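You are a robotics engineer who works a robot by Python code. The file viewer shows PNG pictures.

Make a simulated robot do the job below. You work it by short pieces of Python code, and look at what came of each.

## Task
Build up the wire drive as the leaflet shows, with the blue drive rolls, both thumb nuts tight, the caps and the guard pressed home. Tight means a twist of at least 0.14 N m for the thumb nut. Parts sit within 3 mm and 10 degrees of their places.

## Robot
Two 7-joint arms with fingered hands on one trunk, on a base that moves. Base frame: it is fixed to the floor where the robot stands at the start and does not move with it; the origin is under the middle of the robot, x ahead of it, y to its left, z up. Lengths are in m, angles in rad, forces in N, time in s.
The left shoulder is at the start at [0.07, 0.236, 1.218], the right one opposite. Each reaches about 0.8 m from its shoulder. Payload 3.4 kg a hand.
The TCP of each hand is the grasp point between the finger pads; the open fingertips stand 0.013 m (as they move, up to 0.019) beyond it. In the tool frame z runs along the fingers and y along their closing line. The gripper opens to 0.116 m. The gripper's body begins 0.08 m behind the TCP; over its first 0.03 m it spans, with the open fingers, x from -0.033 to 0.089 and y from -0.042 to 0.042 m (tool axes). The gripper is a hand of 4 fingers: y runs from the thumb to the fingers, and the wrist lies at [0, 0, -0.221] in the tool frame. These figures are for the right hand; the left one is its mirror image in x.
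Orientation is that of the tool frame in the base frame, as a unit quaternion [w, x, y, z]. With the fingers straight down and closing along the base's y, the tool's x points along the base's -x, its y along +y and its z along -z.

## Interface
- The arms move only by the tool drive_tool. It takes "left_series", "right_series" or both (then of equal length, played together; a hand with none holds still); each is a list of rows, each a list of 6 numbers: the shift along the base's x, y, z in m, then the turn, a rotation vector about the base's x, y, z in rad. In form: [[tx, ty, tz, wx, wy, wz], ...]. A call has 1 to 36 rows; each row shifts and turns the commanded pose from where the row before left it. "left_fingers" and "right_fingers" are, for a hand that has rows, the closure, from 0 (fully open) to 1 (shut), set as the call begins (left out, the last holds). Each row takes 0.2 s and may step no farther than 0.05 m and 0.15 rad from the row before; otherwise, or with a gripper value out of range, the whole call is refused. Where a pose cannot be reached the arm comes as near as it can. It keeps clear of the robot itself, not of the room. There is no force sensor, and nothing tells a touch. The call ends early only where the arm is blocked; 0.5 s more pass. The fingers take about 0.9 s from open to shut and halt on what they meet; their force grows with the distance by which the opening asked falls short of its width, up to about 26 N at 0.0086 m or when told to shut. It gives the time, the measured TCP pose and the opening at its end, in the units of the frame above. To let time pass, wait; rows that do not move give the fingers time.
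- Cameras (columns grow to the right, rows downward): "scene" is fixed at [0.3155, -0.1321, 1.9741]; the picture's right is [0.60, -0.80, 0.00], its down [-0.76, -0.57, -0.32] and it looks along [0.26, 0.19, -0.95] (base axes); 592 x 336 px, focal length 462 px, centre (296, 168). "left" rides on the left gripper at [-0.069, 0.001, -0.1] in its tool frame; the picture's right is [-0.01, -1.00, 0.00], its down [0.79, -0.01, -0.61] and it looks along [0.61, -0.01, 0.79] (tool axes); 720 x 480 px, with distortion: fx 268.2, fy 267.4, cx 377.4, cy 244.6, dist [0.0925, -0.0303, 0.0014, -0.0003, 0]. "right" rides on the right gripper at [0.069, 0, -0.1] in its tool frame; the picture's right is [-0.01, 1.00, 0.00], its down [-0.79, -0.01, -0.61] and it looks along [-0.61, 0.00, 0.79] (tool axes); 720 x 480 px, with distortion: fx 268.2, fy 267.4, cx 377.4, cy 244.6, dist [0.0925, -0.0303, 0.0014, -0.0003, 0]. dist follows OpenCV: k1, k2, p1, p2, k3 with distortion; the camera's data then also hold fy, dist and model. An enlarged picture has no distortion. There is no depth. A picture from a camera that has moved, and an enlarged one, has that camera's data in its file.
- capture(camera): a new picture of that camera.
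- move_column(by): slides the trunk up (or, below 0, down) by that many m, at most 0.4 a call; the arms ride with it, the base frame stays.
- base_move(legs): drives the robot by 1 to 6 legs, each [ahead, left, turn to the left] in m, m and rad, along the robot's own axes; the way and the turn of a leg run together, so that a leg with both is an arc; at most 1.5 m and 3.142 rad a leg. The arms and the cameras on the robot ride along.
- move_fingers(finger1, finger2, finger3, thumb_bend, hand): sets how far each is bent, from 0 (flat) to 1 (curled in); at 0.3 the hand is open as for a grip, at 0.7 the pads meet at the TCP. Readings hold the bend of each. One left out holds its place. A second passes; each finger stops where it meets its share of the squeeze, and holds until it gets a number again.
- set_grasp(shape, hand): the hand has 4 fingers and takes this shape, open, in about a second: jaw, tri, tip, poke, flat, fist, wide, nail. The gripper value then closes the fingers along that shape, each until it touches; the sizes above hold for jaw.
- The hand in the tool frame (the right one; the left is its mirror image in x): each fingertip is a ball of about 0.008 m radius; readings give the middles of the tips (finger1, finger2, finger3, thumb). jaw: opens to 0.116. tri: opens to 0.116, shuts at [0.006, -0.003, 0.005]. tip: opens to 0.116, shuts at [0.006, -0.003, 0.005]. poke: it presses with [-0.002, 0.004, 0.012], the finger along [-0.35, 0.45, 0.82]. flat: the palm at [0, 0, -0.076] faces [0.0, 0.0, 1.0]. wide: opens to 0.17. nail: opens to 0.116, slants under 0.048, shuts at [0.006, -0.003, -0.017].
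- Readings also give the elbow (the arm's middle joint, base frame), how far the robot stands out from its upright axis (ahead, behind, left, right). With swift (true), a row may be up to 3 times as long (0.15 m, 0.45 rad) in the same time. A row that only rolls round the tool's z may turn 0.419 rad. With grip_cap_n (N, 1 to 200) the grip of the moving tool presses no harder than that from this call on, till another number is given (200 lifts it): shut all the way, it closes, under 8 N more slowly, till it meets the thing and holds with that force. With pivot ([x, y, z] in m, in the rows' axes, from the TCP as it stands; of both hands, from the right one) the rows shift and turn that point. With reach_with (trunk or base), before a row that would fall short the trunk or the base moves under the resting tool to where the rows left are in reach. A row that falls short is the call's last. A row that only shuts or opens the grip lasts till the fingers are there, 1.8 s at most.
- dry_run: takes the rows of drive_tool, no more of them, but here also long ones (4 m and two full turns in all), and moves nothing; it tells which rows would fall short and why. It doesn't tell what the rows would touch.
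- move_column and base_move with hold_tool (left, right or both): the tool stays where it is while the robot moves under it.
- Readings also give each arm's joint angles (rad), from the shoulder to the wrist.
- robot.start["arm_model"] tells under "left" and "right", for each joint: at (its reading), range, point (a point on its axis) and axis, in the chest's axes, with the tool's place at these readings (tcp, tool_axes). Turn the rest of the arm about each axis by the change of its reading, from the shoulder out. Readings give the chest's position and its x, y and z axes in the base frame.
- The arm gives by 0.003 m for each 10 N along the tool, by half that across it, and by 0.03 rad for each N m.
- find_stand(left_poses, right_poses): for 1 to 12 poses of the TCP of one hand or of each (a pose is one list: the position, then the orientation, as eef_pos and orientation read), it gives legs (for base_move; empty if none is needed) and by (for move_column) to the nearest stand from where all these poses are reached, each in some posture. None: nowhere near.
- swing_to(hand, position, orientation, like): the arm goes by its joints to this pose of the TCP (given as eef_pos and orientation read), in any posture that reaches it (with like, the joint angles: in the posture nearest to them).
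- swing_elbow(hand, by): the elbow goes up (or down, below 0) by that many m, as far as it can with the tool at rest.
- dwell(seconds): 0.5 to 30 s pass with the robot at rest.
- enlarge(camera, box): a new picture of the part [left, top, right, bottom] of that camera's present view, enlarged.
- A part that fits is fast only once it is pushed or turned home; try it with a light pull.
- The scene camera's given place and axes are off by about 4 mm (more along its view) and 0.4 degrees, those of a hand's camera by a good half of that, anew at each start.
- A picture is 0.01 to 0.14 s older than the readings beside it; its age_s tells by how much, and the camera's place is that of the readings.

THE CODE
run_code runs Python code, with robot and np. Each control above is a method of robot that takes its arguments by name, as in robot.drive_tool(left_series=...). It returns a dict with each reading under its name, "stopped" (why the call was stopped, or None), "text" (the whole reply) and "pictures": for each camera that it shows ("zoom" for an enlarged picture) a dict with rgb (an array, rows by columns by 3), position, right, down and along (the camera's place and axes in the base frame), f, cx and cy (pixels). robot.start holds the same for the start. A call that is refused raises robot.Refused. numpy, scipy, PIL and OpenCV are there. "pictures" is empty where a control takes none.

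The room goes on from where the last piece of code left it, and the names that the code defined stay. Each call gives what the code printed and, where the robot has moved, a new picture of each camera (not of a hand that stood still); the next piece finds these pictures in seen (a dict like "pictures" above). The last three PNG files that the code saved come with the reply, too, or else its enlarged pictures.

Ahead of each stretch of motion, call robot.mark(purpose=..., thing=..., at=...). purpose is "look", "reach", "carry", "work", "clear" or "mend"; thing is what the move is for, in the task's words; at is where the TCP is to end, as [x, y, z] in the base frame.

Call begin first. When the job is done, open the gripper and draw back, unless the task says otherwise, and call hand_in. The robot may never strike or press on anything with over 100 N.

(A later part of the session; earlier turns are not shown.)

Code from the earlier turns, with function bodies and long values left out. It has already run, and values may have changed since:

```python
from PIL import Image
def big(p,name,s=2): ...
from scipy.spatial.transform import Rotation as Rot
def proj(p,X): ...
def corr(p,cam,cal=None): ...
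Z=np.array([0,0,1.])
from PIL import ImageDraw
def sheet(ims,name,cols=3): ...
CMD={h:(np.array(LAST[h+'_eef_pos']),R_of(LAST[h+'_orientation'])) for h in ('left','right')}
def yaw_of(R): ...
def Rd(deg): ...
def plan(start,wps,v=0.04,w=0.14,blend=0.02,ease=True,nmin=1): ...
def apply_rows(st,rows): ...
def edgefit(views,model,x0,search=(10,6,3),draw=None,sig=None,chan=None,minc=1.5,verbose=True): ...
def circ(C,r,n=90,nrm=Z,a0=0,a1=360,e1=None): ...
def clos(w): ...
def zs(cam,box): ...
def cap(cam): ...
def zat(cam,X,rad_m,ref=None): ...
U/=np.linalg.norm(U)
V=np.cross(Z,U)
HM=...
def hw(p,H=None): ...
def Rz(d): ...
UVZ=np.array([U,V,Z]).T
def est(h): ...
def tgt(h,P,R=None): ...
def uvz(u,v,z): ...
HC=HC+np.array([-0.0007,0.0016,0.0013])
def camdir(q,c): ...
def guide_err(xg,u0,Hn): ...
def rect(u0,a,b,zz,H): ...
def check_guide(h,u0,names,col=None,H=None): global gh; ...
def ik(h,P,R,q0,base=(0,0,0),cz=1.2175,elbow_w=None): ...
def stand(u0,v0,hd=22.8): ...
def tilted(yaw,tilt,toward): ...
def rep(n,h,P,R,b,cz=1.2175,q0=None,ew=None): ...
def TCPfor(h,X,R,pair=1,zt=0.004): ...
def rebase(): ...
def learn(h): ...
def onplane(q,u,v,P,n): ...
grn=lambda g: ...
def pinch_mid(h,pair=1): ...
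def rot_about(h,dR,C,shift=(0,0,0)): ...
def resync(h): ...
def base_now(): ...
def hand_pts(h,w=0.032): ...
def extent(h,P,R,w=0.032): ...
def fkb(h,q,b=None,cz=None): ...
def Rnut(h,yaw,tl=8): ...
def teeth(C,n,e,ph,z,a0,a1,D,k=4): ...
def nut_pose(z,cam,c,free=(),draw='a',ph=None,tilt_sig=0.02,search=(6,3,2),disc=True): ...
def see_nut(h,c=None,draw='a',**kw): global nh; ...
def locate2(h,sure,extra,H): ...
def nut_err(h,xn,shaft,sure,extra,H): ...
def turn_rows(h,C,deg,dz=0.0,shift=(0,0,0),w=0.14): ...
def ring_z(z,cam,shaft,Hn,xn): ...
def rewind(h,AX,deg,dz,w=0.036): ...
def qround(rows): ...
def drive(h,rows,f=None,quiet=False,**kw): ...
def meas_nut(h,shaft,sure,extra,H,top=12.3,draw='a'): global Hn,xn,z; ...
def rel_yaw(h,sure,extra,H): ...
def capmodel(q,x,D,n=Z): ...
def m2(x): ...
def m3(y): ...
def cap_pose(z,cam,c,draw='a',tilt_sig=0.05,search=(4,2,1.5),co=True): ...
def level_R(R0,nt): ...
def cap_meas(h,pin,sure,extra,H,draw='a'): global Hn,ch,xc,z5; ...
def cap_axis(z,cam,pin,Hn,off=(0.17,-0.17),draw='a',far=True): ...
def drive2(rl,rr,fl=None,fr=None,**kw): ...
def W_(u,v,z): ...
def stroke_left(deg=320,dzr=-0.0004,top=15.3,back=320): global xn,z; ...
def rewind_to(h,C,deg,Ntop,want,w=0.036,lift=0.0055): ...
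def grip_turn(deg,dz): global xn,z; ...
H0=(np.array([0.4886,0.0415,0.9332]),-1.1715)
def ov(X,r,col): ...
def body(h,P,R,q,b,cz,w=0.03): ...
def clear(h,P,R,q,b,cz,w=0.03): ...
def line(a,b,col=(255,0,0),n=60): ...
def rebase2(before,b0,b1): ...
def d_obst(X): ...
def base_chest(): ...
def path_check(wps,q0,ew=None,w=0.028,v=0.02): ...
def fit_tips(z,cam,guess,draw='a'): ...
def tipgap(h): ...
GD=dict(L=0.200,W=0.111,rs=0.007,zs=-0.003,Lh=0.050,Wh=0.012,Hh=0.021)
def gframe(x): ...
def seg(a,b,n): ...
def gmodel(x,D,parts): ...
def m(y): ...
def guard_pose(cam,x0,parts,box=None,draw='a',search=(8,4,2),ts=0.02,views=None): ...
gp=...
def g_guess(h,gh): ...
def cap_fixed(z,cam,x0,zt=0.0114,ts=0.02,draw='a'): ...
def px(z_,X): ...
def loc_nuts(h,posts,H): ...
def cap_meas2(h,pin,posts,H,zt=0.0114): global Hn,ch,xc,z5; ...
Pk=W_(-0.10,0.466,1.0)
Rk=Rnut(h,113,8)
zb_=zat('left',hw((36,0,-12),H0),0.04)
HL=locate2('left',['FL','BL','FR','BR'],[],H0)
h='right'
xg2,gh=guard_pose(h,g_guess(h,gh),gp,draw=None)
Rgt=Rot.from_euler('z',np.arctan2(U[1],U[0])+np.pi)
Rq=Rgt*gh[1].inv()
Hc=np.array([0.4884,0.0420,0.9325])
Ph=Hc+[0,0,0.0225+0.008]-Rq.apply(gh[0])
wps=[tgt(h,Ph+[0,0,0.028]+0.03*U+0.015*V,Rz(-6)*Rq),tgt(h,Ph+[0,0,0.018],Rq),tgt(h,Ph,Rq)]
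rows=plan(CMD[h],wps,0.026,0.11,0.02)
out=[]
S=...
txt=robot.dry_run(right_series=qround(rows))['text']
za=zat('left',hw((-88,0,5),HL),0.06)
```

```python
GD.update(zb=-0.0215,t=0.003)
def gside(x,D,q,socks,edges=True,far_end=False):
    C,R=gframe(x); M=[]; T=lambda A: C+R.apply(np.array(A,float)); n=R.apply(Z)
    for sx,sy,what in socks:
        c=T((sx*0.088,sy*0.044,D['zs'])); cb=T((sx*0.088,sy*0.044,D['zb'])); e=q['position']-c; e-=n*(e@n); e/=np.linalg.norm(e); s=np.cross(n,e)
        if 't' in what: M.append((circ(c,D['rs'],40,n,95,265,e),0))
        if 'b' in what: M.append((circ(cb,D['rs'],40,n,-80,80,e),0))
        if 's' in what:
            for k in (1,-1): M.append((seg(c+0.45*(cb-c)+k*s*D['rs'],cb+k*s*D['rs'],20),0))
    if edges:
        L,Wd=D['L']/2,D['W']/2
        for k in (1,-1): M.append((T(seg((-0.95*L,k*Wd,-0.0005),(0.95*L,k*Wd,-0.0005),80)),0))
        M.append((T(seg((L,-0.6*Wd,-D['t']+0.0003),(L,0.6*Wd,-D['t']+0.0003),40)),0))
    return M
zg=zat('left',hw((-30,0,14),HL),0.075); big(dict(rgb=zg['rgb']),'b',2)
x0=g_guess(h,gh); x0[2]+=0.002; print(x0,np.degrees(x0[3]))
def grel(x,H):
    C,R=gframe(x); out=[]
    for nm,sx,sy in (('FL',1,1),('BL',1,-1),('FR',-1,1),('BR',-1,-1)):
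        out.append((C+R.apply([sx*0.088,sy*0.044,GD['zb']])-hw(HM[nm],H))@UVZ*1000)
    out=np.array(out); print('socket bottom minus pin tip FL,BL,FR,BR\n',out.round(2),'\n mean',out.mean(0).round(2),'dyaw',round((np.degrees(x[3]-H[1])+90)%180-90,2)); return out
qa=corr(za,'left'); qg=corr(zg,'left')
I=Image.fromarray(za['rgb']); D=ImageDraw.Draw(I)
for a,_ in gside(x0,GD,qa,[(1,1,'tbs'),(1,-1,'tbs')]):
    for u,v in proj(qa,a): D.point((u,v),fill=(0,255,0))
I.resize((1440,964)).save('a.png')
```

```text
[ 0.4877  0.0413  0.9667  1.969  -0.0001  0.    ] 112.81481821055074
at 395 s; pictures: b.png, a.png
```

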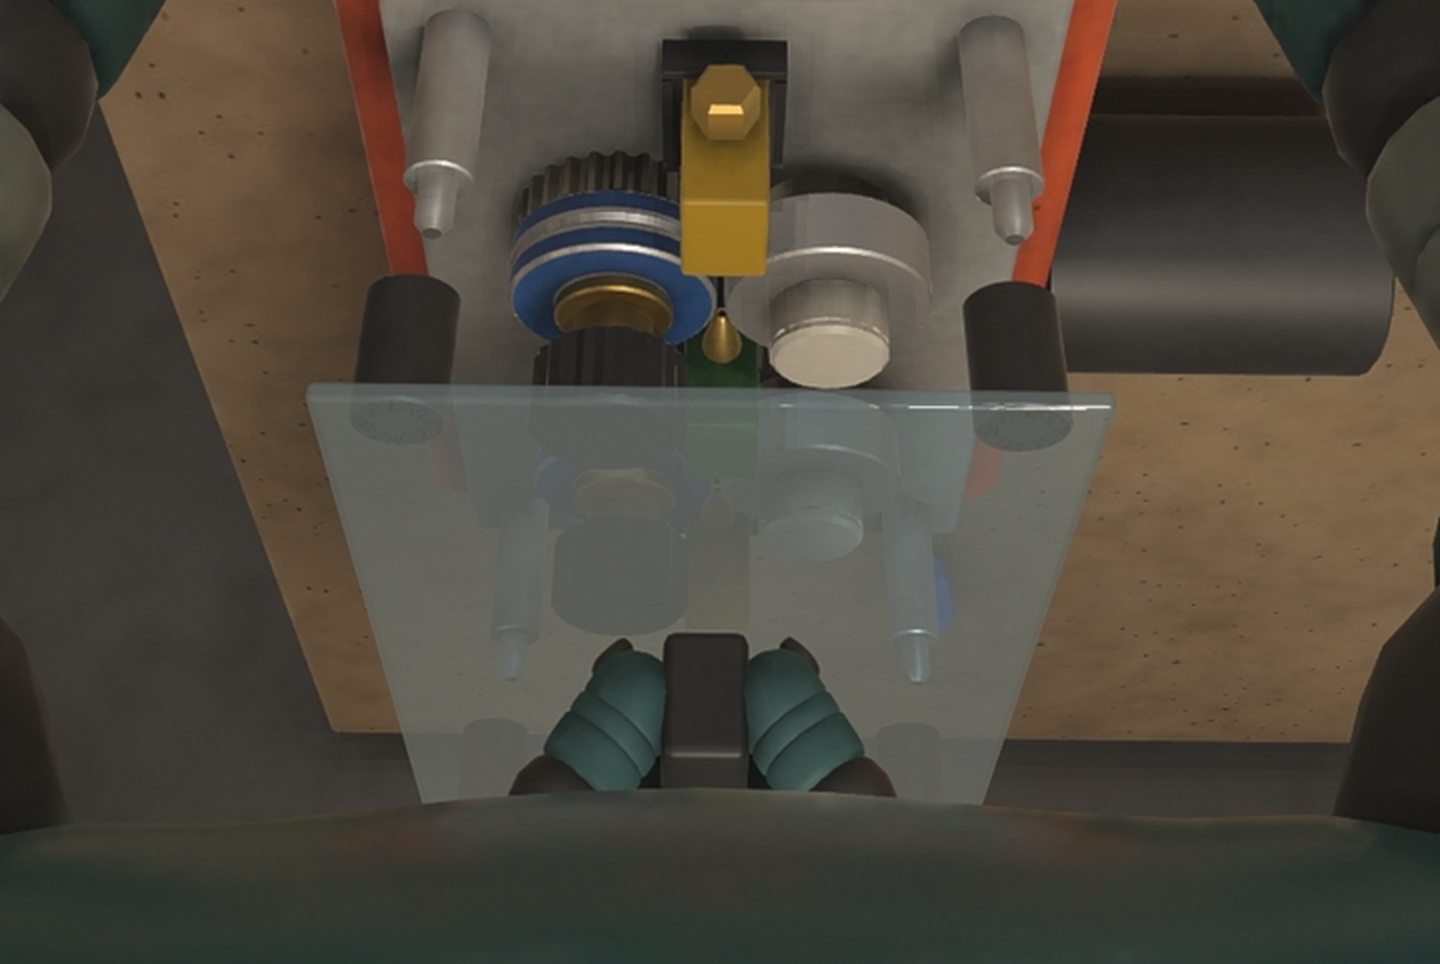

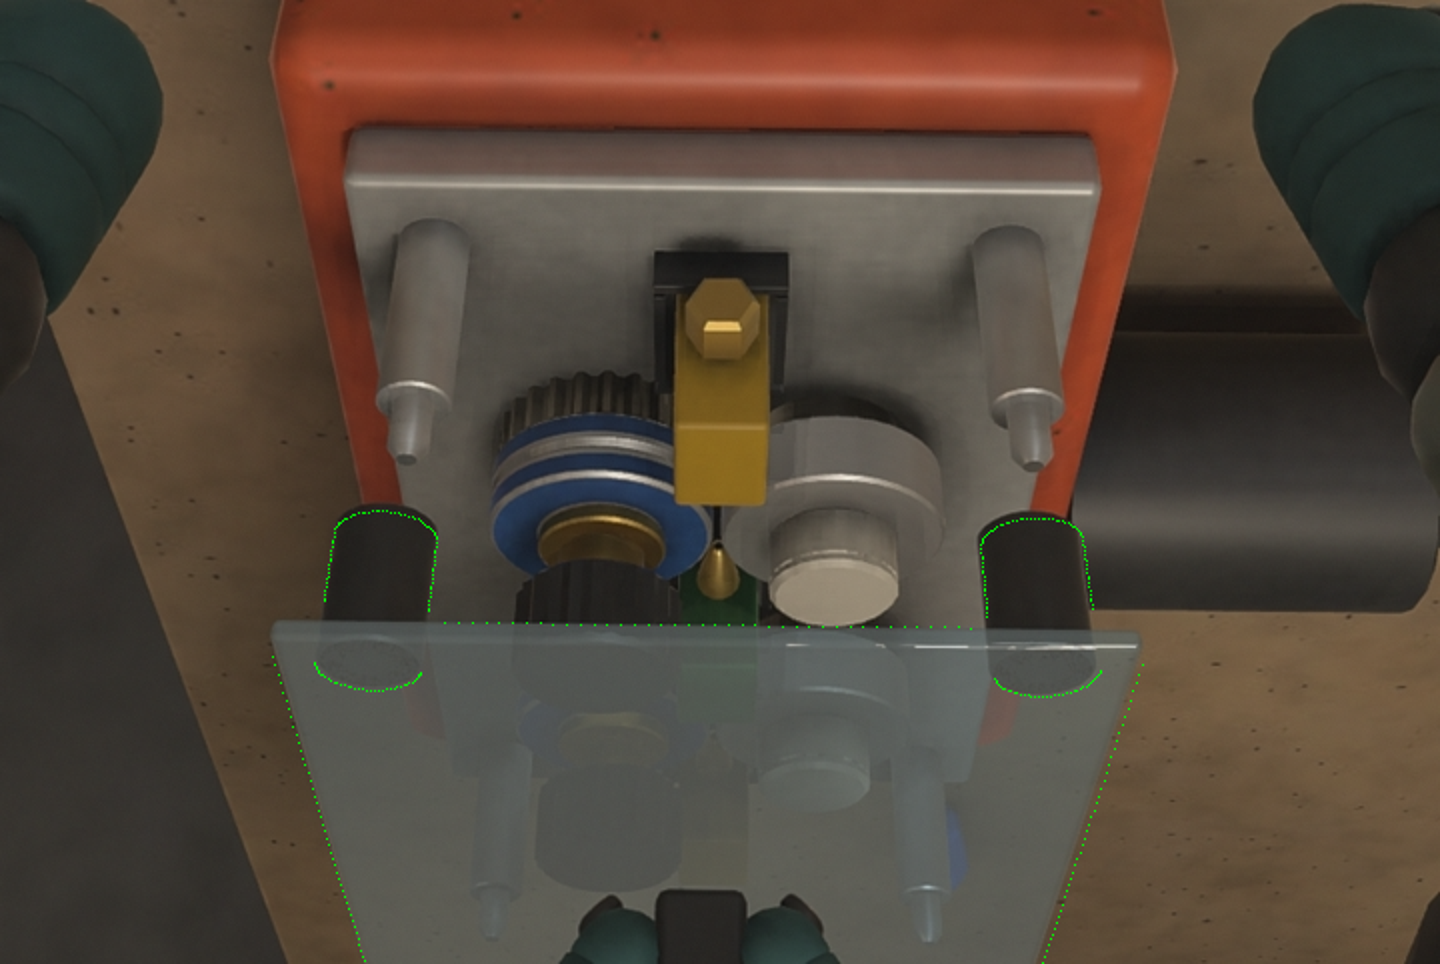

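```python
def gfit_left(x0,free=(),draw='a'):
    zg=zat('left',hw((-60,0,8),HL),0.062); q=corr(zg,'left')
    def m(x):
        D=dict(GD); D.update(zip(free,x[6:])); M=gside(x,D,q,[(1,1,'tbs'),(1,-1,'tbs'),(-1,1,'b'),(-1,-1,'b')],edges=False)
        C,R=gframe(x); T=lambda A: C+R.apply(np.array(A,float)); L,Wd=D['L']/2,D['W']/2
        for k in (1,-1): M.append((T(seg((-0.3*L,k*Wd,-0.0005),(0.95*L,k*Wd,-0.0005),80)),0))
        M.append((T(seg((L,-0.6*Wd,-D['t']+0.0003),(L,0.6*Wd,-D['t']+0.0003),40)),0))
        return M
    x=edgefit([q],m,np.r_[x0,[GD[k] for k in free]],search=(6,3,2),draw=draw,minc=0.3,sig=[1,1,1,1,0.01,0.01]+[0.002]*len(free))
    print('guard (left cam)',((x[:3]-HL[0])@UVZ*1000).round(2),'tilt about u,v',np.degrees(np.r_[x[4:6],0]@UVZ)[:2].round(2),dict(zip(free,(x[6:]*1000).round(2)))); return x
xg3=gfit_left(x0,free=('zb','W','rs','t','zs')); GD.update(zip(('zb','W','rs','t','zs'),xg3[6:])); xg3=xg3[:6]
o=grel(xg3,HL)
pz=zat('scene',HC+[0,0,0.02],0.10); qs=corr(pz,'scene'); s=2
I=Image.fromarray(pz['rgb']).resize((592*s,336*s),Image.LANCZOS); D=ImageDraw.Draw(I)
xs=xg3.copy(); xs[:3]+=HC-HL[0]
for a,_ in gmodel(xs,GD,[('end',1,-1,1),('end',-1,-1,1),('side',1,-1,1),('side',-1,-1,1),('sock',1,1,0,360),('sock',1,-1,0,360),('sock',-1,1,0,360),('sock',-1,-1,0,360)]):
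    for u,v in proj(qs,a): D.ellipse([u*s-.7,v*s-.7,u*s+.7,v*s+.7],fill=(0,255,0))
for nm in ('FL','BL','FR','BR'):
    u,v=proj(qs,hw(HM[nm],(HC,HL[1])))[0]; D.ellipse([u*s-1.5,v*s-1.5,u*s+1.5,v*s+1.5],fill=(255,0,0))
I.save('b.png')
```

```text
edgefit n 520 inl 511 med 0.11
guard (left cam) [ 2.38 -2.39 33.19] tilt about u,v [ 0.02 -0.05] {'zb': np.float64(-22.47), 'W': np.float64(109.93), 'rs': np.float64(6.75), 't': np.float64(2.58), 'zs': np.float64(-2.95)}
socket bottom minus pin tip FL,BL,FR,BR
 [[ 2.2  -1.98 10.64]
 [ 2.6  -1.98 10.67]
 [ 2.19 -2.78 10.77]
 [ 2.59 -2.78 10.81]] 
 mean [ 2.4  -2.38 10.72] dyaw -0.26
at 395 s; pictures: a.png, b.png
```

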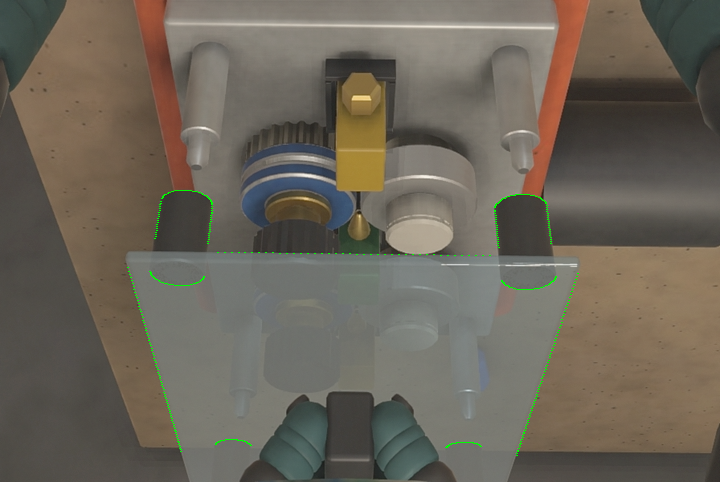

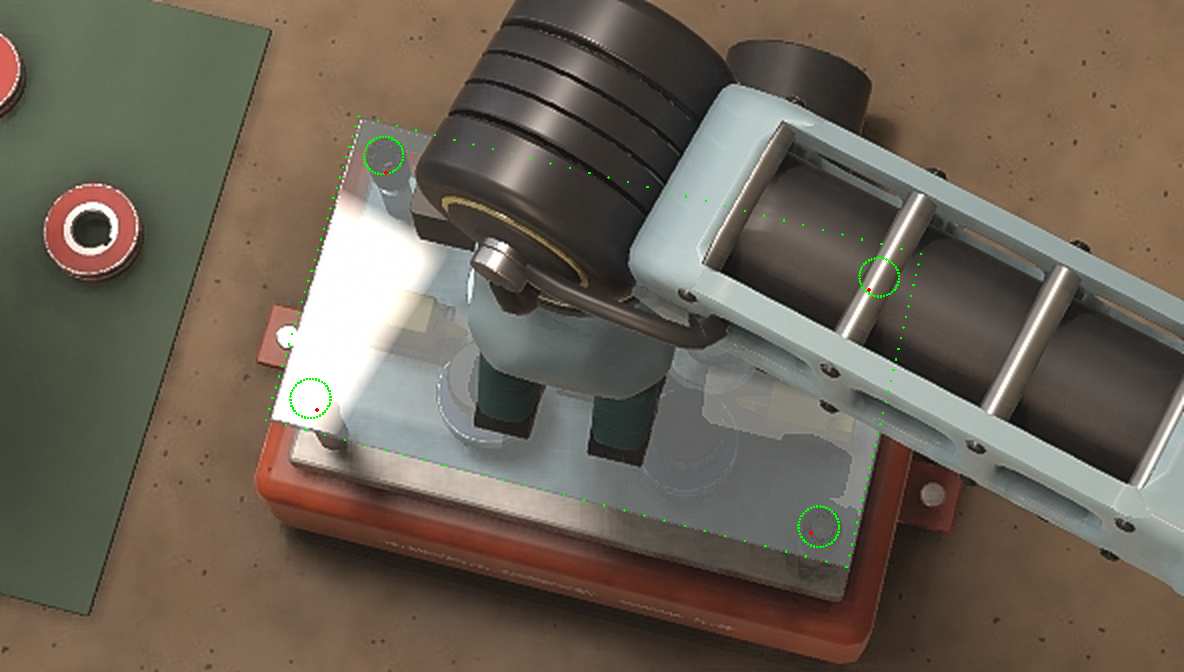

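```python
d=uvz(-2.4,2.4,-8.5); a=np.radians(0.26)
drive(h,[[*(d*[0.5,0.5,0.25]),0,0,a*0.5],[*(d*[0.4,0.4,0.35]),0,0,a*0.5],[*(d*[0.1,0.1,0.28]),0,0,0],[*(d*[0,0,0.12]),0,0,0]])
x0=xg3.copy(); x0[:3]+=d; x0[3]+=a
xg3=gfit_left(x0); o=grel(xg3,HL)
```

```text
t 395.7 right P [0.4877 0.0446 0.9718] yaw 113.3 err mm [-2.1 -0.2  1.6] rot deg [ 0.13 -0.12 -0.32] w 0.0094 stopped None
   q [1.733, 0.846, -1.682, 2.152, -1.482, 1.506, 1.307] elbow [0.4989, -0.2633, 1.2066]
   tips [[0.0185, 0.0123, 0.0037], [-0.0189, 0.0119, 0.0042], [-0.0192, -0.0122, 0.0049], [0.0197, -0.0111, 0.0043]] bend [0.67, 0.68, 0.68, 0.67]
edgefit n 520 inl 518 med 0.11
guard (left cam) [-0.4   0.07 23.78] tilt about u,v [0.06 0.  ] {}
socket bottom minus pin tip FL,BL,FR,BR
 [[-0.63  0.56  1.27]
 [-0.17  0.56  1.36]
 [-0.63 -0.37  1.27]
 [-0.17 -0.37  1.36]] 
 mean [-0.4   0.09  1.32] dyaw -0.3
at 396 s; pictures: scene, right, a.png
```

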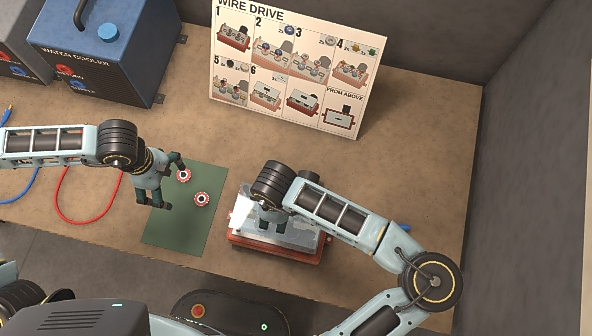

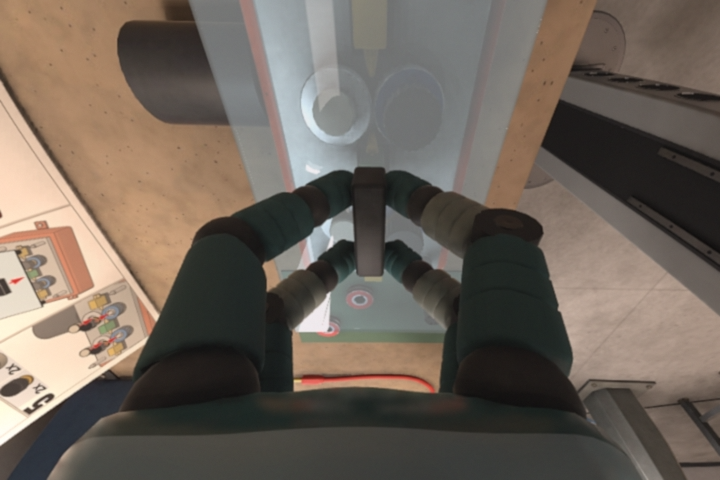

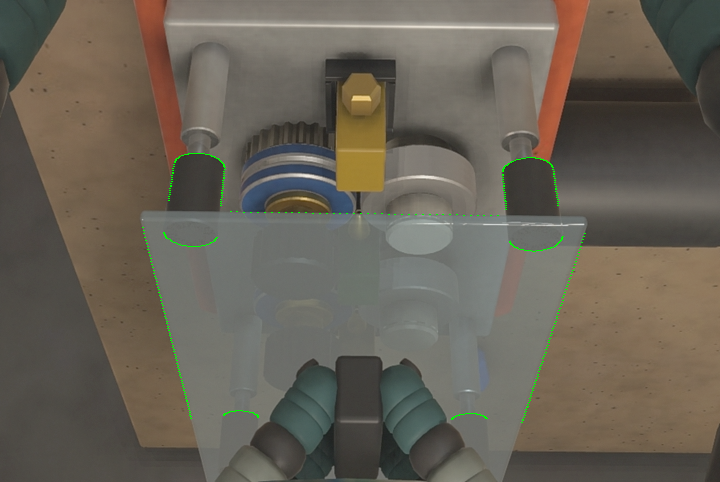

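```python
d=uvz(0.3,-0.1,0); a=np.radians(0.2)
drive(h,[[d[0],d[1],-0.001,0,0,a],[0,0,-0.0018,0,0,0],[0,0,-0.002,0,0,0],[0,0,-0.0017,0,0,0]])
x0=xg3.copy(); x0[2]-=0.006
xg3=gfit_left(x0); o=grel(xg3,HL)
```

```text
t 396.8 right P [0.4874 0.0439 0.965 ] yaw 113.7 err mm [-2.4 -0.6  1.3] rot deg [-0.    0.1  -0.11] w 0.0094 stopped None
   q [1.721, 0.846, -1.691, 2.152, -1.496, 1.497, 1.3] elbow [0.5004, -0.2664, 1.2018]
   tips [[0.0185, 0.0123, 0.0037], [-0.0189, 0.0119, 0.0042], [-0.0192, -0.0122, 0.0049], [0.0197, -0.0111, 0.0043]] bend [0.67, 0.68, 0.67, 0.67]
edgefit n 518 inl 513 med 0.13
guard (left cam) [ 0.36 -0.16 17.71] tilt about u,v [-0.12 -0.18] {}
socket bottom minus pin tip FL,BL,FR,BR
 [[ 0.42 -0.19 -4.94]
 [ 0.44 -0.19 -5.12]
 [ 0.42 -0.22 -4.4 ]
 [ 0.43 -0.22 -4.58]] 
 mean [ 0.43 -0.2  -4.76] dyaw -0.01
at 397 s; pictures: scene, right, a.png
```

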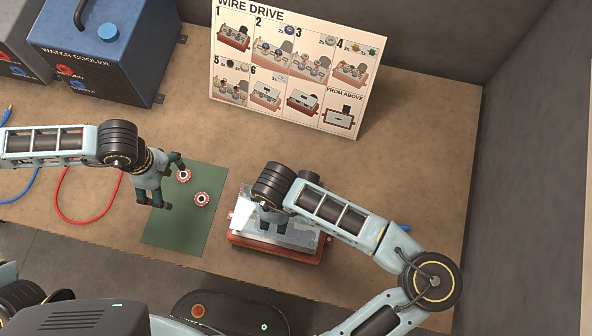

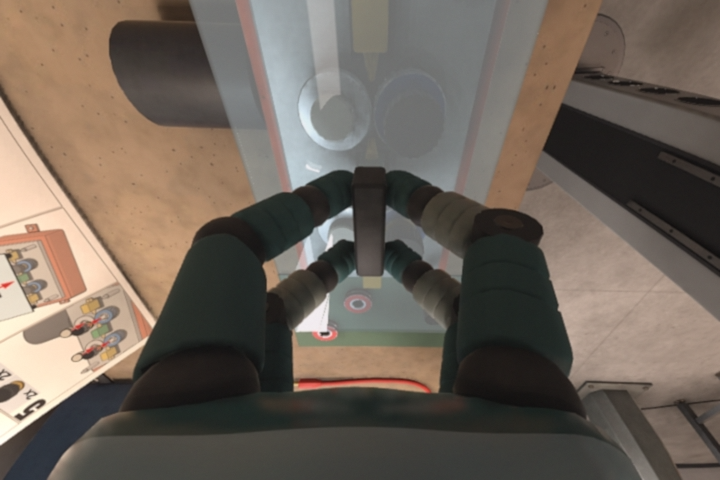

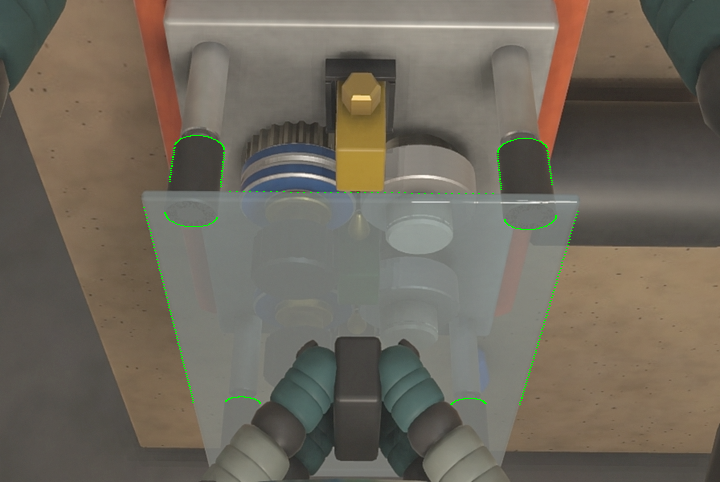

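```python
qa=corr(za,'left'); sh_=[]
for nm in ('FL','BL'):
    c=hw(HM[nm],HL); e_=camdir(qa,c)
    best=None
    x=edgefit([qa],lambda x:[(circ(c+[0,0,x[0]],x[1],50,Z,-85,85,e_),0)],[-0.009,0.005],search=(4,2),minc=0.5,verbose=False,draw='b'); sh_.append(x*1000)
print('shoulder z, r',np.round(sh_,2))
robot.mark(purpose='work',thing='guard',at=[float(v) for v in est(h)[0]-[0,0,0.0045]])
d=uvz(-0.2,0.1,0)
drive(h,[[d[0],d[1],-0.0015,0,0,0],[0,0,-0.002,0,0,0],[0,0,-0.002,0,0,0],[0,0,-0.0015,0,0,0],[0,0,-0.001,0,0,0],[0]*6])
x0=xg3.copy(); x0[2]-=0.004
xg3=gfit_left(x0); o=grel(xg3,HL)
```

```text
shoulder z, r [[-8.5   5.44]
 [-8.66  5.18]]
t 398.2 right P [0.4883 0.0418 0.9631] yaw 113.5 err mm [-1.5 -2.9  7.4] rot deg [ 0.13 -0.12 -0.27] w 0.0095 stopped None
   q [1.71, 0.845, -1.696, 2.147, -1.508, 1.492, 1.299] elbow [0.4993, -0.2638, 1.1994]
   tips [[0.0185, 0.0123, 0.0037], [-0.0189, 0.0119, 0.0042], [-0.0189, -0.0123, 0.0038], [0.0186, -0.0105, 0.004]] bend [0.67, 0.68, 0.68, 0.67]
edgefit n 519 inl 510 med 0.13
guard (left cam) [ 0.17  0.56 14.2 ] tilt about u,v [-0.   -0.03] {}
socket bottom minus pin tip FL,BL,FR,BR
 [[ 0.16  0.61 -8.3 ]
 [ 0.21  0.61 -8.31]
 [ 0.16  0.51 -8.22]
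 [ 0.21  0.51 -8.22]] 
 mean [ 0.18  0.56 -8.26] dyaw -0.03
at 398 s; pictures: scene, right, b.png, a.png
```

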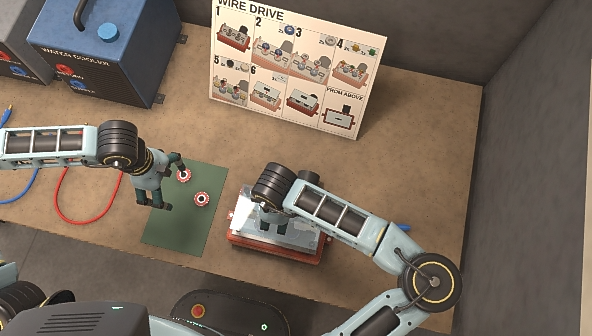

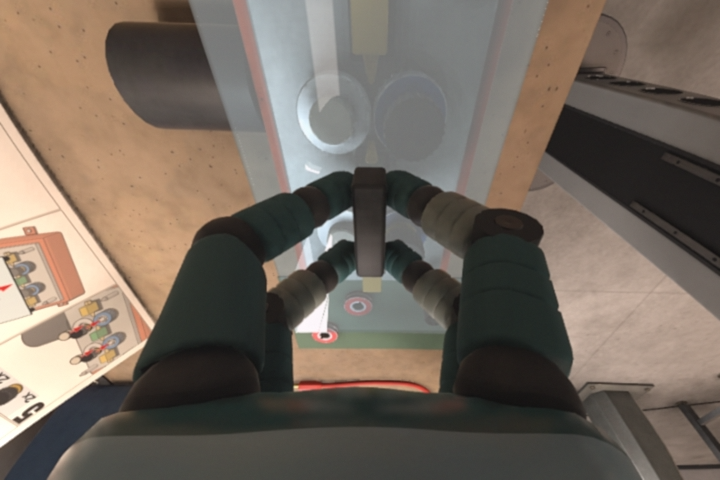

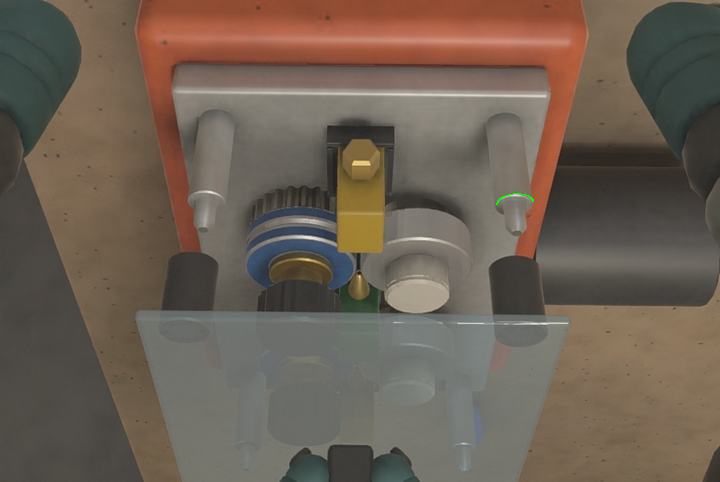

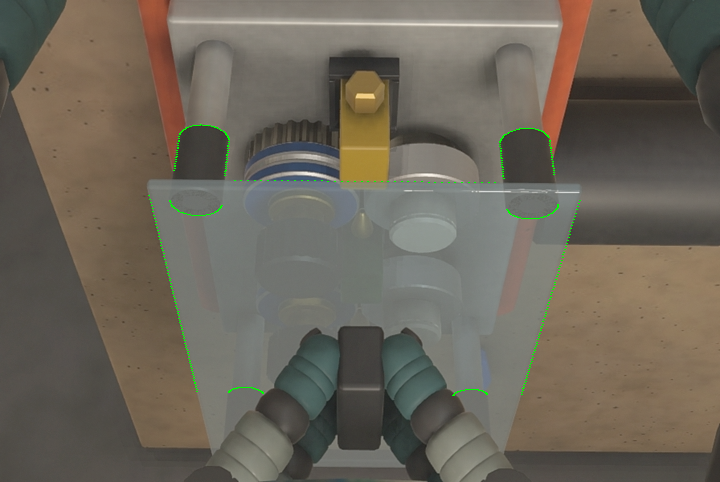

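```python
def hfit_left(H,draw='b'):
    z_=zat('left',hw((-90,0,-25),HL),0.05); q=corr(z_,'left')
    def m(x):
        M=[]
        for nm in ('FL','BL'):
            c=hw(HM[nm],(H[0]+x[:3],H[1])); e_=camdir(q,c); s=np.cross(Z,e_)
            M.append((circ(c+[0,0,ZB],RP,40,Z,-80,80,e_),0))
            for k in (1,-1): M.append((seg(c+[0,0,-0.037]+k*s*RP,c+[0,0,-0.018]+k*s*RP,30),0))
        M.append((seg(hw((UE,-45,ZE),(H[0]+x[:3],H[1])),hw((UE,45,ZE),(H[0]+x[:3],H[1])),60),0))
        return M
    x=edgefit([q],m,[0,0,0],search=(6,3,2),minc=0.4,draw=draw,sig=[0.002]*3); print('housing shift',(x@UVZ*1000).round(2)); return (H[0]+x,H[1])
# calibrate these features on the earlier, unloaded picture
ZB,RP,UE,ZE=-0.0395,0.005,-101.0,-47.5
def m(x):
    M=[]
    for nm in ('FL','BL'):
        c=hw(HM[nm],HL); e_=camdir(qa,c); s=np.cross(Z,e_)
        M.append((circ(c+[0,0,x[0]],x[1],40,Z,-80,80,e_),0))
        for k in (1,-1): M.append((seg(c+[0,0,-0.037]+k*s*x[1],c+[0,0,-0.018]+k*s*x[1],30),0))
    M.append((seg(hw((UE,-45,x[2]*1000),HL),hw((UE,45,x[2]*1000),HL),60),0)); return M
x=edgefit([qa],m,[ZB,RP,ZE/1000],search=(8,4,2),minc=0.4,draw='c'); ZB,RP,ZE=x[0],x[1],x[2]*1000; print(x)
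H1=hfit_left(HL,None); o=grel(xg3,H1)
drive(h,[[0,0,-0.0015,0,0,0],[0,0,-0.0015,0,0,0],[0,0,-0.0005,0,0,0],[0]*6])
xg3=gfit_left(xg3); H1=hfit_left(HL); o=grel(xg3,H1)
xg2,gh2=guard_pose(h,g_guess(h,gh),gp,draw=None)
```

```text
edgefit n 260 inl 229 med 0.34
[-0.0379  0.0054 -0.0488]
edgefit n 259 inl 255 med 0.14
housing shift [ 0.07  0.62 -0.95]
socket bottom minus pin tip FL,BL,FR,BR
 [[ 0.09 -0.01 -7.35]
 [ 0.14 -0.01 -7.36]
 [ 0.09 -0.11 -7.27]
 [ 0.14 -0.11 -7.27]] 
 mean [ 0.11 -0.06 -7.31] dyaw -0.03
t 399.2 right P [0.4884 0.0419 0.9628] yaw 113.7 err mm [-1.4 -2.8 10.6] rot deg [-0.1  -0.25 -0.11] w 0.0102 stopped None
   q [1.71, 0.843, -1.696, 2.145, -1.51, 1.494, 1.297] elbow [0.4993, -0.2638, 1.1994]
   tips [[0.0185, 0.0123, 0.0037], [-0.0189, 0.0119, 0.0042], [-0.019, -0.0109, 0.0037], [0.0195, -0.011, 0.0039]] bend [0.67, 0.68, 0.68, 0.67]
edgefit n 518 inl 511 med 0.12
guard (left cam) [ 0.8   0.77 14.24] tilt about u,v [ 0.04 -0.02] {}
edgefit n 258 inl 253 med 0.14
housing shift [ 0.67  0.82 -0.87]
socket bottom minus pin tip FL,BL,FR,BR
 [[ 0.14 -0.01 -7.41]
 [ 0.15 -0.01 -7.35]
 [ 0.14 -0.04 -7.35]
 [ 0.15 -0.04 -7.29]] 
 mean [ 0.14 -0.03 -7.35] dyaw -0.01
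edgefit n 178 inl 144 med 0.18
guard [0.4892 0.0446 0.9383] ang 113.46 tilt [-1.53  1.51] in hand [-0.47 -0.27 15.53] [-2.38  1.27  0.19]
at 399 s; pictures: scene, c.png, a.png, b.png
```

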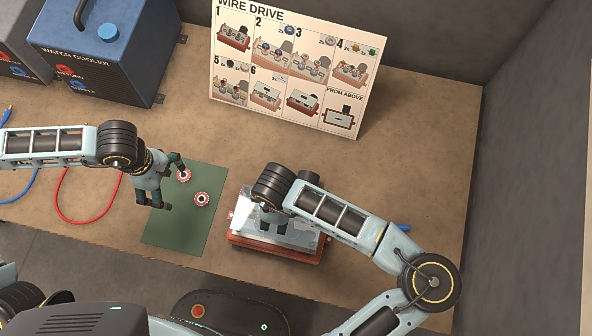

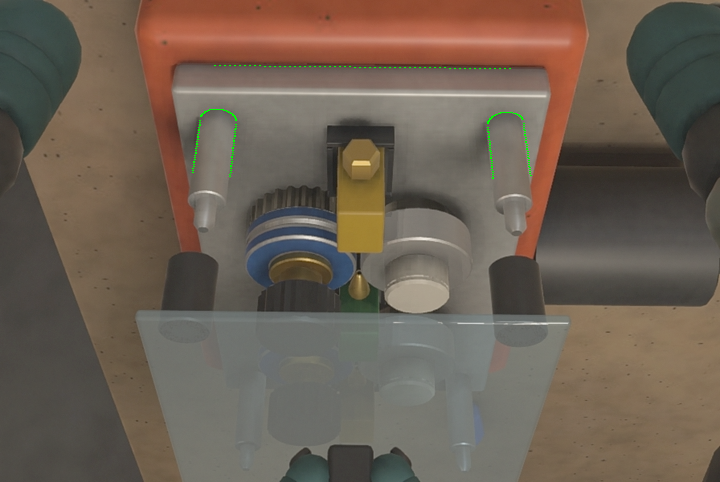

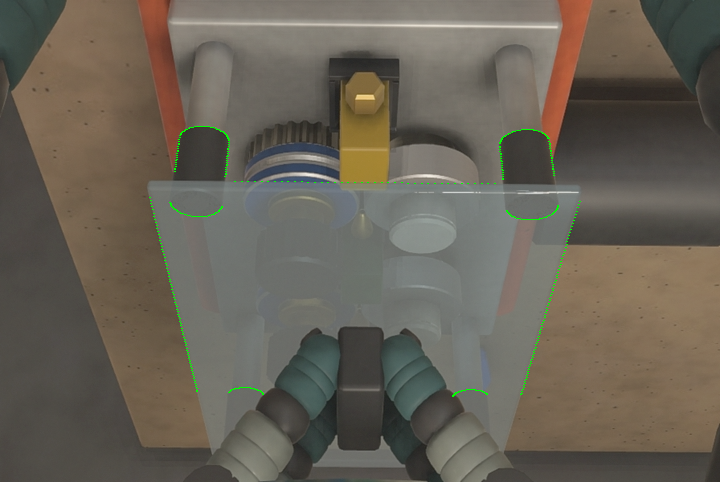

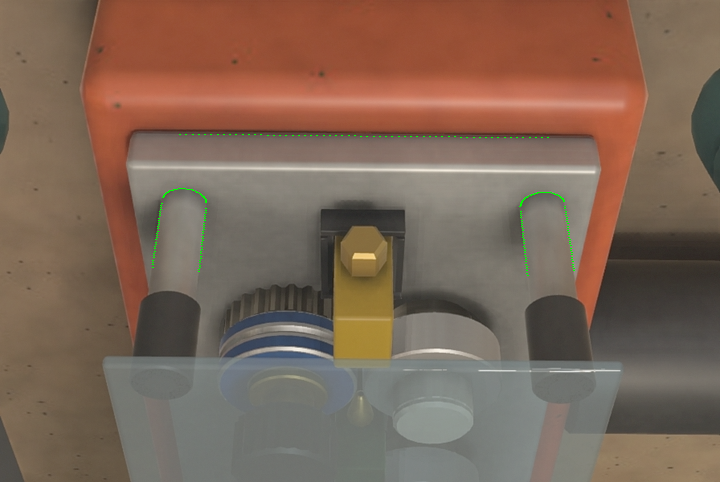

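```python
drive(h,[[0,0,0.003,0,0,0],[0,0,0.0035,0,0,0],[0,0,0.0025,0,0,0],[0,0,0.0012,0,0,0],[0,0,0.0008,0,0,0],[0]*6])
x0=xg3.copy(); x0[:3]+=HL[0]-H1[0]
xg3=gfit_left(x0); H1=hfit_left(HL,None); o=grel(xg3,H1)
```

```text
t 400.4 right P [0.4885 0.0419 0.9634] yaw 113.7 err mm [-1.3 -2.8  0.2] rot deg [-0.16  0.07 -0.11] w 0.0101 stopped None
   q [1.712, 0.846, -1.691, 2.155, -1.503, 1.499, 1.302] elbow [0.5003, -0.2662, 1.2017]
   tips [[0.0185, 0.0123, 0.0037], [-0.0189, 0.0119, 0.0042], [-0.019, -0.0109, 0.0037], [0.0195, -0.011, 0.0039]] bend [0.67, 0.68, 0.68, 0.67]
edgefit n 518 inl 514 med 0.13
guard (left cam) [ 0.51 -1.   14.33] tilt about u,v [ 0.07 -0.02] {}
edgefit n 260 inl 253 med 0.13
housing shift [ 0.29 -0.91 -0.72]
socket bottom minus pin tip FL,BL,FR,BR
 [[ 0.2  -0.01 -7.5 ]
 [ 0.25 -0.01 -7.39]
 [ 0.2  -0.11 -7.44]
 [ 0.25 -0.11 -7.33]] 
 mean [ 0.23 -0.06 -7.42] dyaw -0.03
at 400 s; pictures: scene, a.png
```

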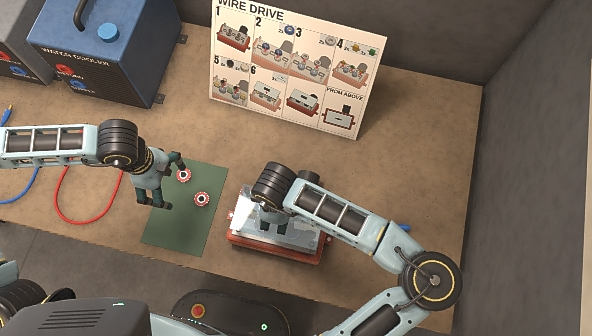

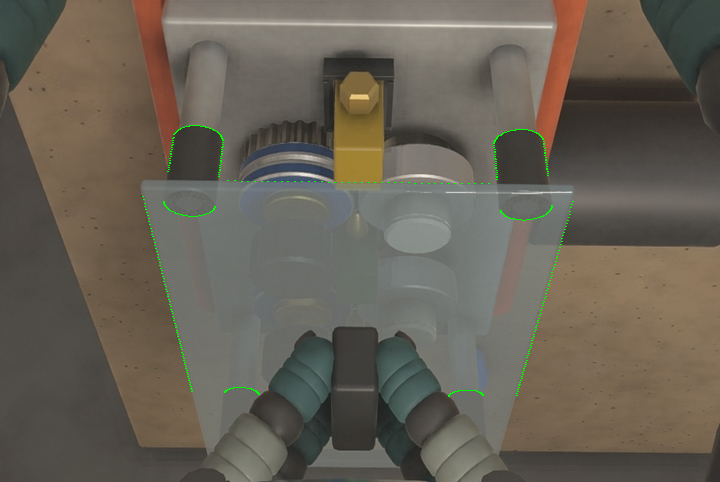

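```python
drive(h,[[0,0,0.0006,0,0,0],[0,0,0.0005,0,0,0]])
xg3=gfit_left(xg3); H1=hfit_left(HL,None); o=grel(xg3,H1)
```

```text
t 401.1 right P [0.4885 0.0438 0.9649] yaw 113.7 err mm [-1.3 -0.9  0.6] rot deg [-0.03 -0.15 -0.11] w 0.0101 stopped None
   q [1.716, 0.845, -1.686, 2.15, -1.497, 1.503, 1.3] elbow [0.4995, -0.2606, 1.2029]
   tips [[0.0185, 0.0123, 0.0037], [-0.0189, 0.0119, 0.0042], [-0.019, -0.0109, 0.0037], [0.0195, -0.011, 0.0039]] bend [0.67, 0.68, 0.68, 0.67]
edgefit n 497 inl 361 med 0.6
guard (left cam) [-3.33  0.01 16.9 ] tilt about u,v [0.04 0.55] {}
edgefit n 260 inl 256 med 0.16
housing shift [ 0.15  0.09 -1.09]
socket bottom minus pin tip FL,BL,FR,BR
 [[-3.79  0.12 -3.66]
 [-3.6   0.12 -3.6 ]
 [-3.8  -0.26 -5.34]
 [-3.61 -0.26 -5.28]] 
 mean [-3.7  -0.07 -4.47] dyaw -0.12
at 401 s; pictures: scene, right, a.png
```

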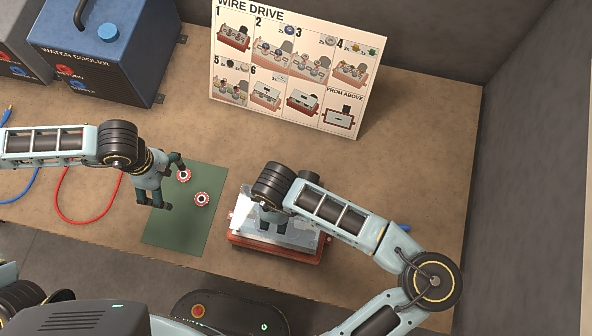

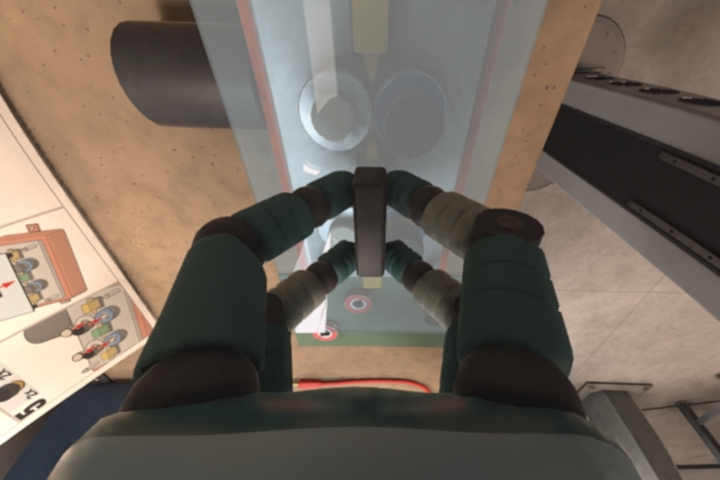

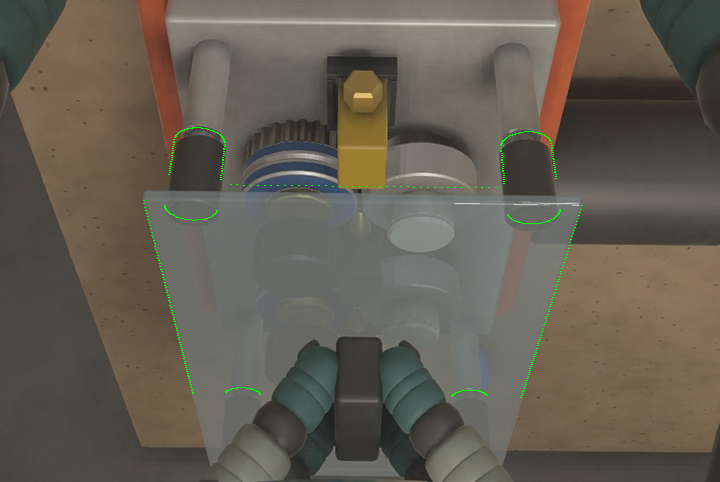

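```python
x0=np.r_[HL[0]+uvz(0.3,0.1,17.8),xg3[3],0,0]
xg3=gfit_left(x0,draw='b'); o=grel(xg3,H1)
assert np.abs(o[:,:2]).max()<1.2 and o[:,2].max()<-2
robot.mark(purpose='mend',thing='guard',at=[float(v) for v in est(h)[0]-[0,0,0.003]])
drive(h,[[0,0,-0.002,0,0,0]]*5+[[0,0,-0.001,0,0,0],[0]*6])
x0=np.r_[HL[0]+uvz(0.5,0.7,14.2),xg3[3],0,0]
xg3=gfit_left(x0); H1=hfit_left(HL,None); o=grel(xg3,H1)
```

```text
edgefit n 520 inl 518 med 0.12
guard (left cam) [-0.    0.13 17.81] tilt about u,v [ 0.21 -0.  ] {}
socket bottom minus pin tip FL,BL,FR,BR
 [[-0.17  0.16 -3.73]
 [-0.14  0.16 -3.4 ]
 [-0.17  0.08 -3.73]
 [-0.14  0.08 -3.4 ]] 
 mean [-0.15  0.12 -3.56] dyaw -0.02
t 402.6 right P [0.4882 0.0437 0.9617] yaw 113.7 err mm [-1.6 -1.   8.4] rot deg [-0.19 -0.18 -0.11] w 0.0102 stopped None
   q [1.707, 0.84, -1.691, 2.143, -1.51, 1.497, 1.299] elbow [0.5017, -0.2637, 1.2068]
   tips [[0.0185, 0.0123, 0.0037], [-0.0189, 0.0119, 0.0042], [-0.019, -0.0109, 0.0037], [0.0195, -0.011, 0.0039]] bend [0.67, 0.68, 0.68, 0.67]
edgefit n 517 inl 508 med 0.12
guard (left cam) [ 0.1   0.69 14.3 ] tilt about u,v [-0.   -0.03] {}
edgefit n 260 inl 252 med 0.12
housing shift [ 0.02  0.69 -0.88]
socket bottom minus pin tip FL,BL,FR,BR
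 [[ 0.09  0.01 -7.33]
 [ 0.1   0.01 -7.34]
 [ 0.09 -0.01 -7.23]
 [ 0.1  -0.01 -7.23]] 
 mean [ 0.09 -0.   -7.28] dyaw -0.01
at 403 s; pictures: scene, right, b.png, a.png
```

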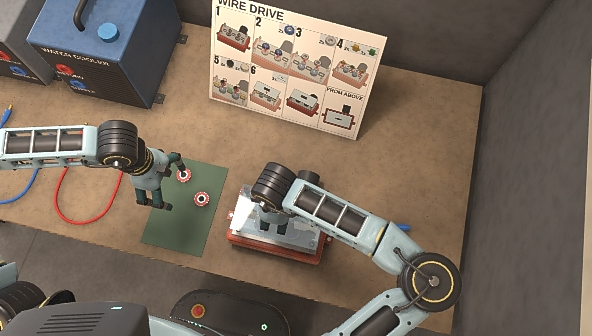

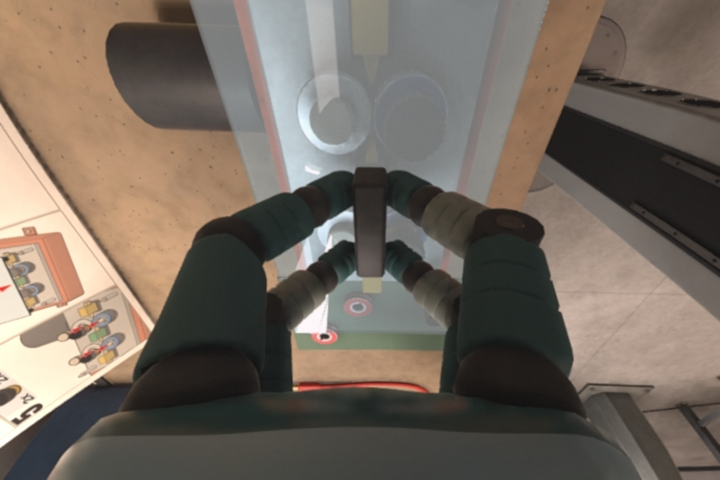

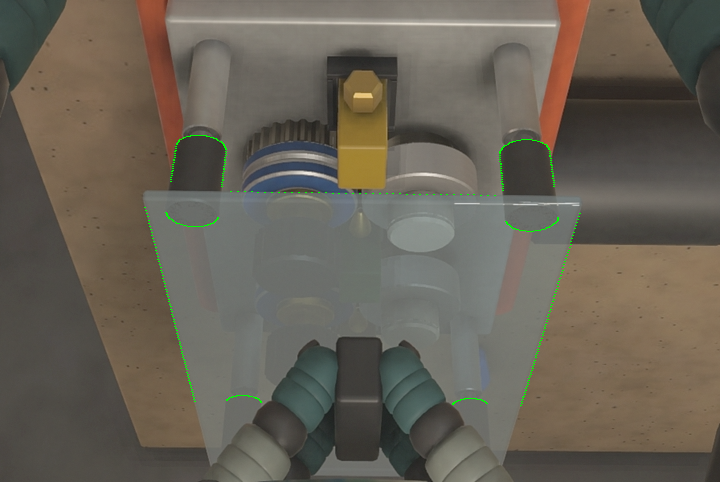

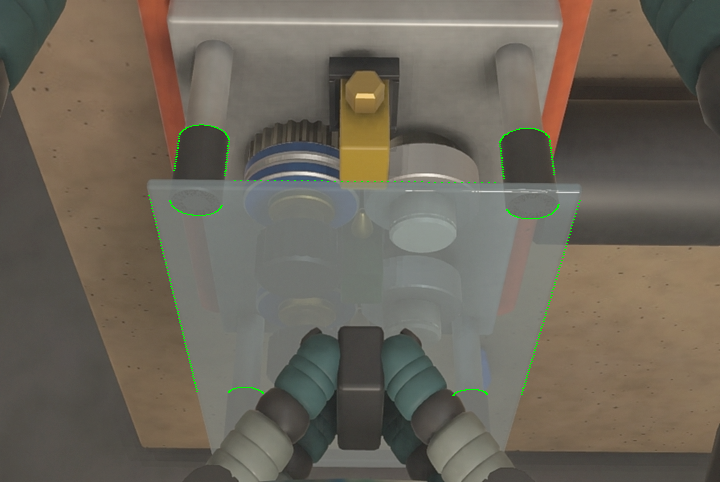

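```python
print(CMD[h][0])
robot.mark(purpose='work',thing='guard',at=[float(v) for v in est(h)[0]+[0,0,0.0085]])
dz=0.9620-CMD[h][0][2]; print(dz); assert 0.007<dz<0.0095
drive(h,[[0,0,dz*0.35,0,0,0],[0,0,dz*0.35,0,0,0],[0,0,dz*0.2,0,0,0],[0,0,dz*0.1,0,0,0],[0]*6])
x0=np.r_[HL[0]+uvz(0.3,-0.3,14.3),xg3[3],0,0]
xg3=gfit_left(x0); H1=hfit_left(HL,None); o=grel(xg3,H1)
```

```text
[0.4898 0.0447 0.9533]
0.008700000000000485
t 403.7 right P [0.4883 0.0437 0.9621] yaw 113.7 err mm [-1.5 -1.   0.1] rot deg [-0.13 -0.09 -0.11] w 0.0101 stopped None
   q [1.707, 0.845, -1.688, 2.15, -1.506, 1.499, 1.3] elbow [0.498, -0.2645, 1.2012]
   tips [[0.0185, 0.0123, 0.0037], [-0.0189, 0.0119, 0.0042], [-0.019, -0.0109, 0.0037], [0.0195, -0.011, 0.0039]] bend [0.67, 0.68, 0.68, 0.67]
edgefit n 519 inl 513 med 0.12
guard (left cam) [ 0.3  -0.41 14.27] tilt about u,v [ 0.04 -0.02] {}
edgefit n 260 inl 257 med 0.13
housing shift [ 0.16 -0.34 -0.84]
socket bottom minus pin tip FL,BL,FR,BR
 [[ 0.12 -0.01 -7.42]
 [ 0.17 -0.01 -7.36]
 [ 0.12 -0.11 -7.35]
 [ 0.17 -0.11 -7.29]] 
 mean [ 0.15 -0.06 -7.36] dyaw -0.03
at 404 s; pictures: scene, a.png
```

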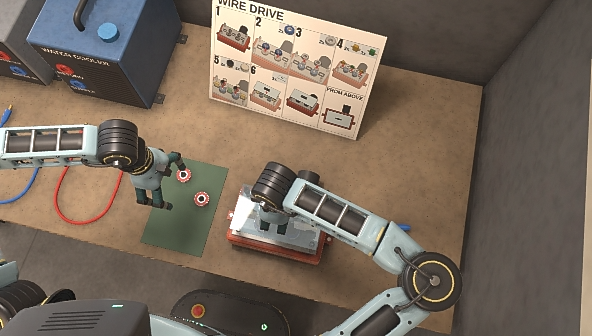

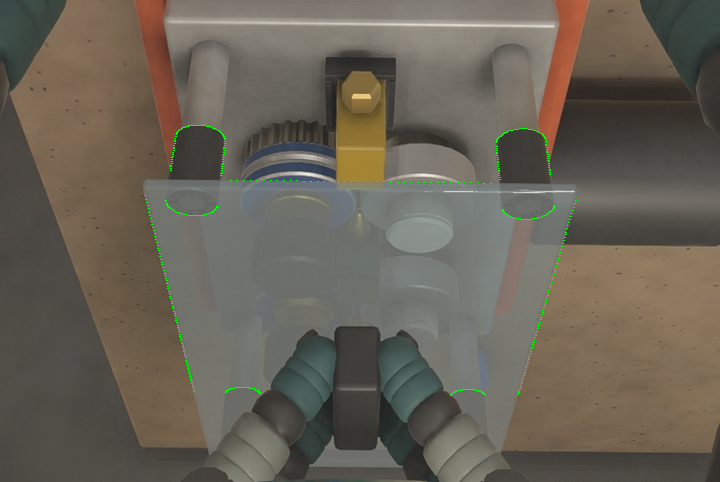

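```python
Pk=W_(0.34,0.50,1.07)
robot.mark(purpose='clear',thing='guard',at=[float(v) for v in Pk])
P0,R0=CMD[h]
rows=[[0]*6,[0,0,0.0005,0,0,0],[0,0,0.002,0,0,0],[0,0,0.006,0,0,0]]+plan((P0+[0,0,0.0085],R0),[(P0+[0,0,0.06],R0),tgt(h,Pk,R0)],0.028,0.1,0.025)
txt=robot.dry_run(right_series=qround(rows))['text']; assert txt.startswith('every row'),txt
drive(h,rows,f=clos(0.06))
xg3=gfit_left(xg3,draw=None); H1=hfit_left(HL,None); o=grel(xg3,H1)
za2=zat('left',hw((-50,0,-5),HL),0.065); big(dict(rgb=za2['rgb'][::-1,::-1]),'a',2)
big(zat('scene',HC,0.11),'b',2)
big(cap('scene'),'c',2)
```

```text
t 408.1 right P [ 0.5925 -0.1192  1.072 ] yaw 113.8 err mm [-0.9 -0.4  3.6] rot deg [0.09 0.04 0.05] w 0.0598 stopped None
   q [1.878, 1.299, -1.538, 1.955, -1.36, 1.829, 0.688] elbow [0.4299, -0.3676, 1.2082]
   tips [[0.0182, 0.0379, 0.0052], [-0.0184, 0.0375, 0.0061], [-0.019, -0.0381, 0.005], [0.0186, -0.0383, 0.0046]] bend [0.49, 0.49, 0.5, 0.49]
edgefit n 518 inl 513 med 0.12
guard (left cam) [ 0.49 -0.45 14.49] tilt about u,v [ 0.07 -0.03] {}
edgefit n 260 inl 256 med 0.12
housing shift [ 0.3  -0.38 -0.6 ]
socket bottom minus pin tip FL,BL,FR,BR
 [[ 0.18 -0.01 -7.48]
 [ 0.22 -0.01 -7.37]
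 [ 0.18 -0.08 -7.39]
 [ 0.22 -0.08 -7.29]] 
 mean [ 0.2  -0.04 -7.38] dyaw -0.02
at 408 s; pictures: scene, right, a.png, b.png, c.png
```

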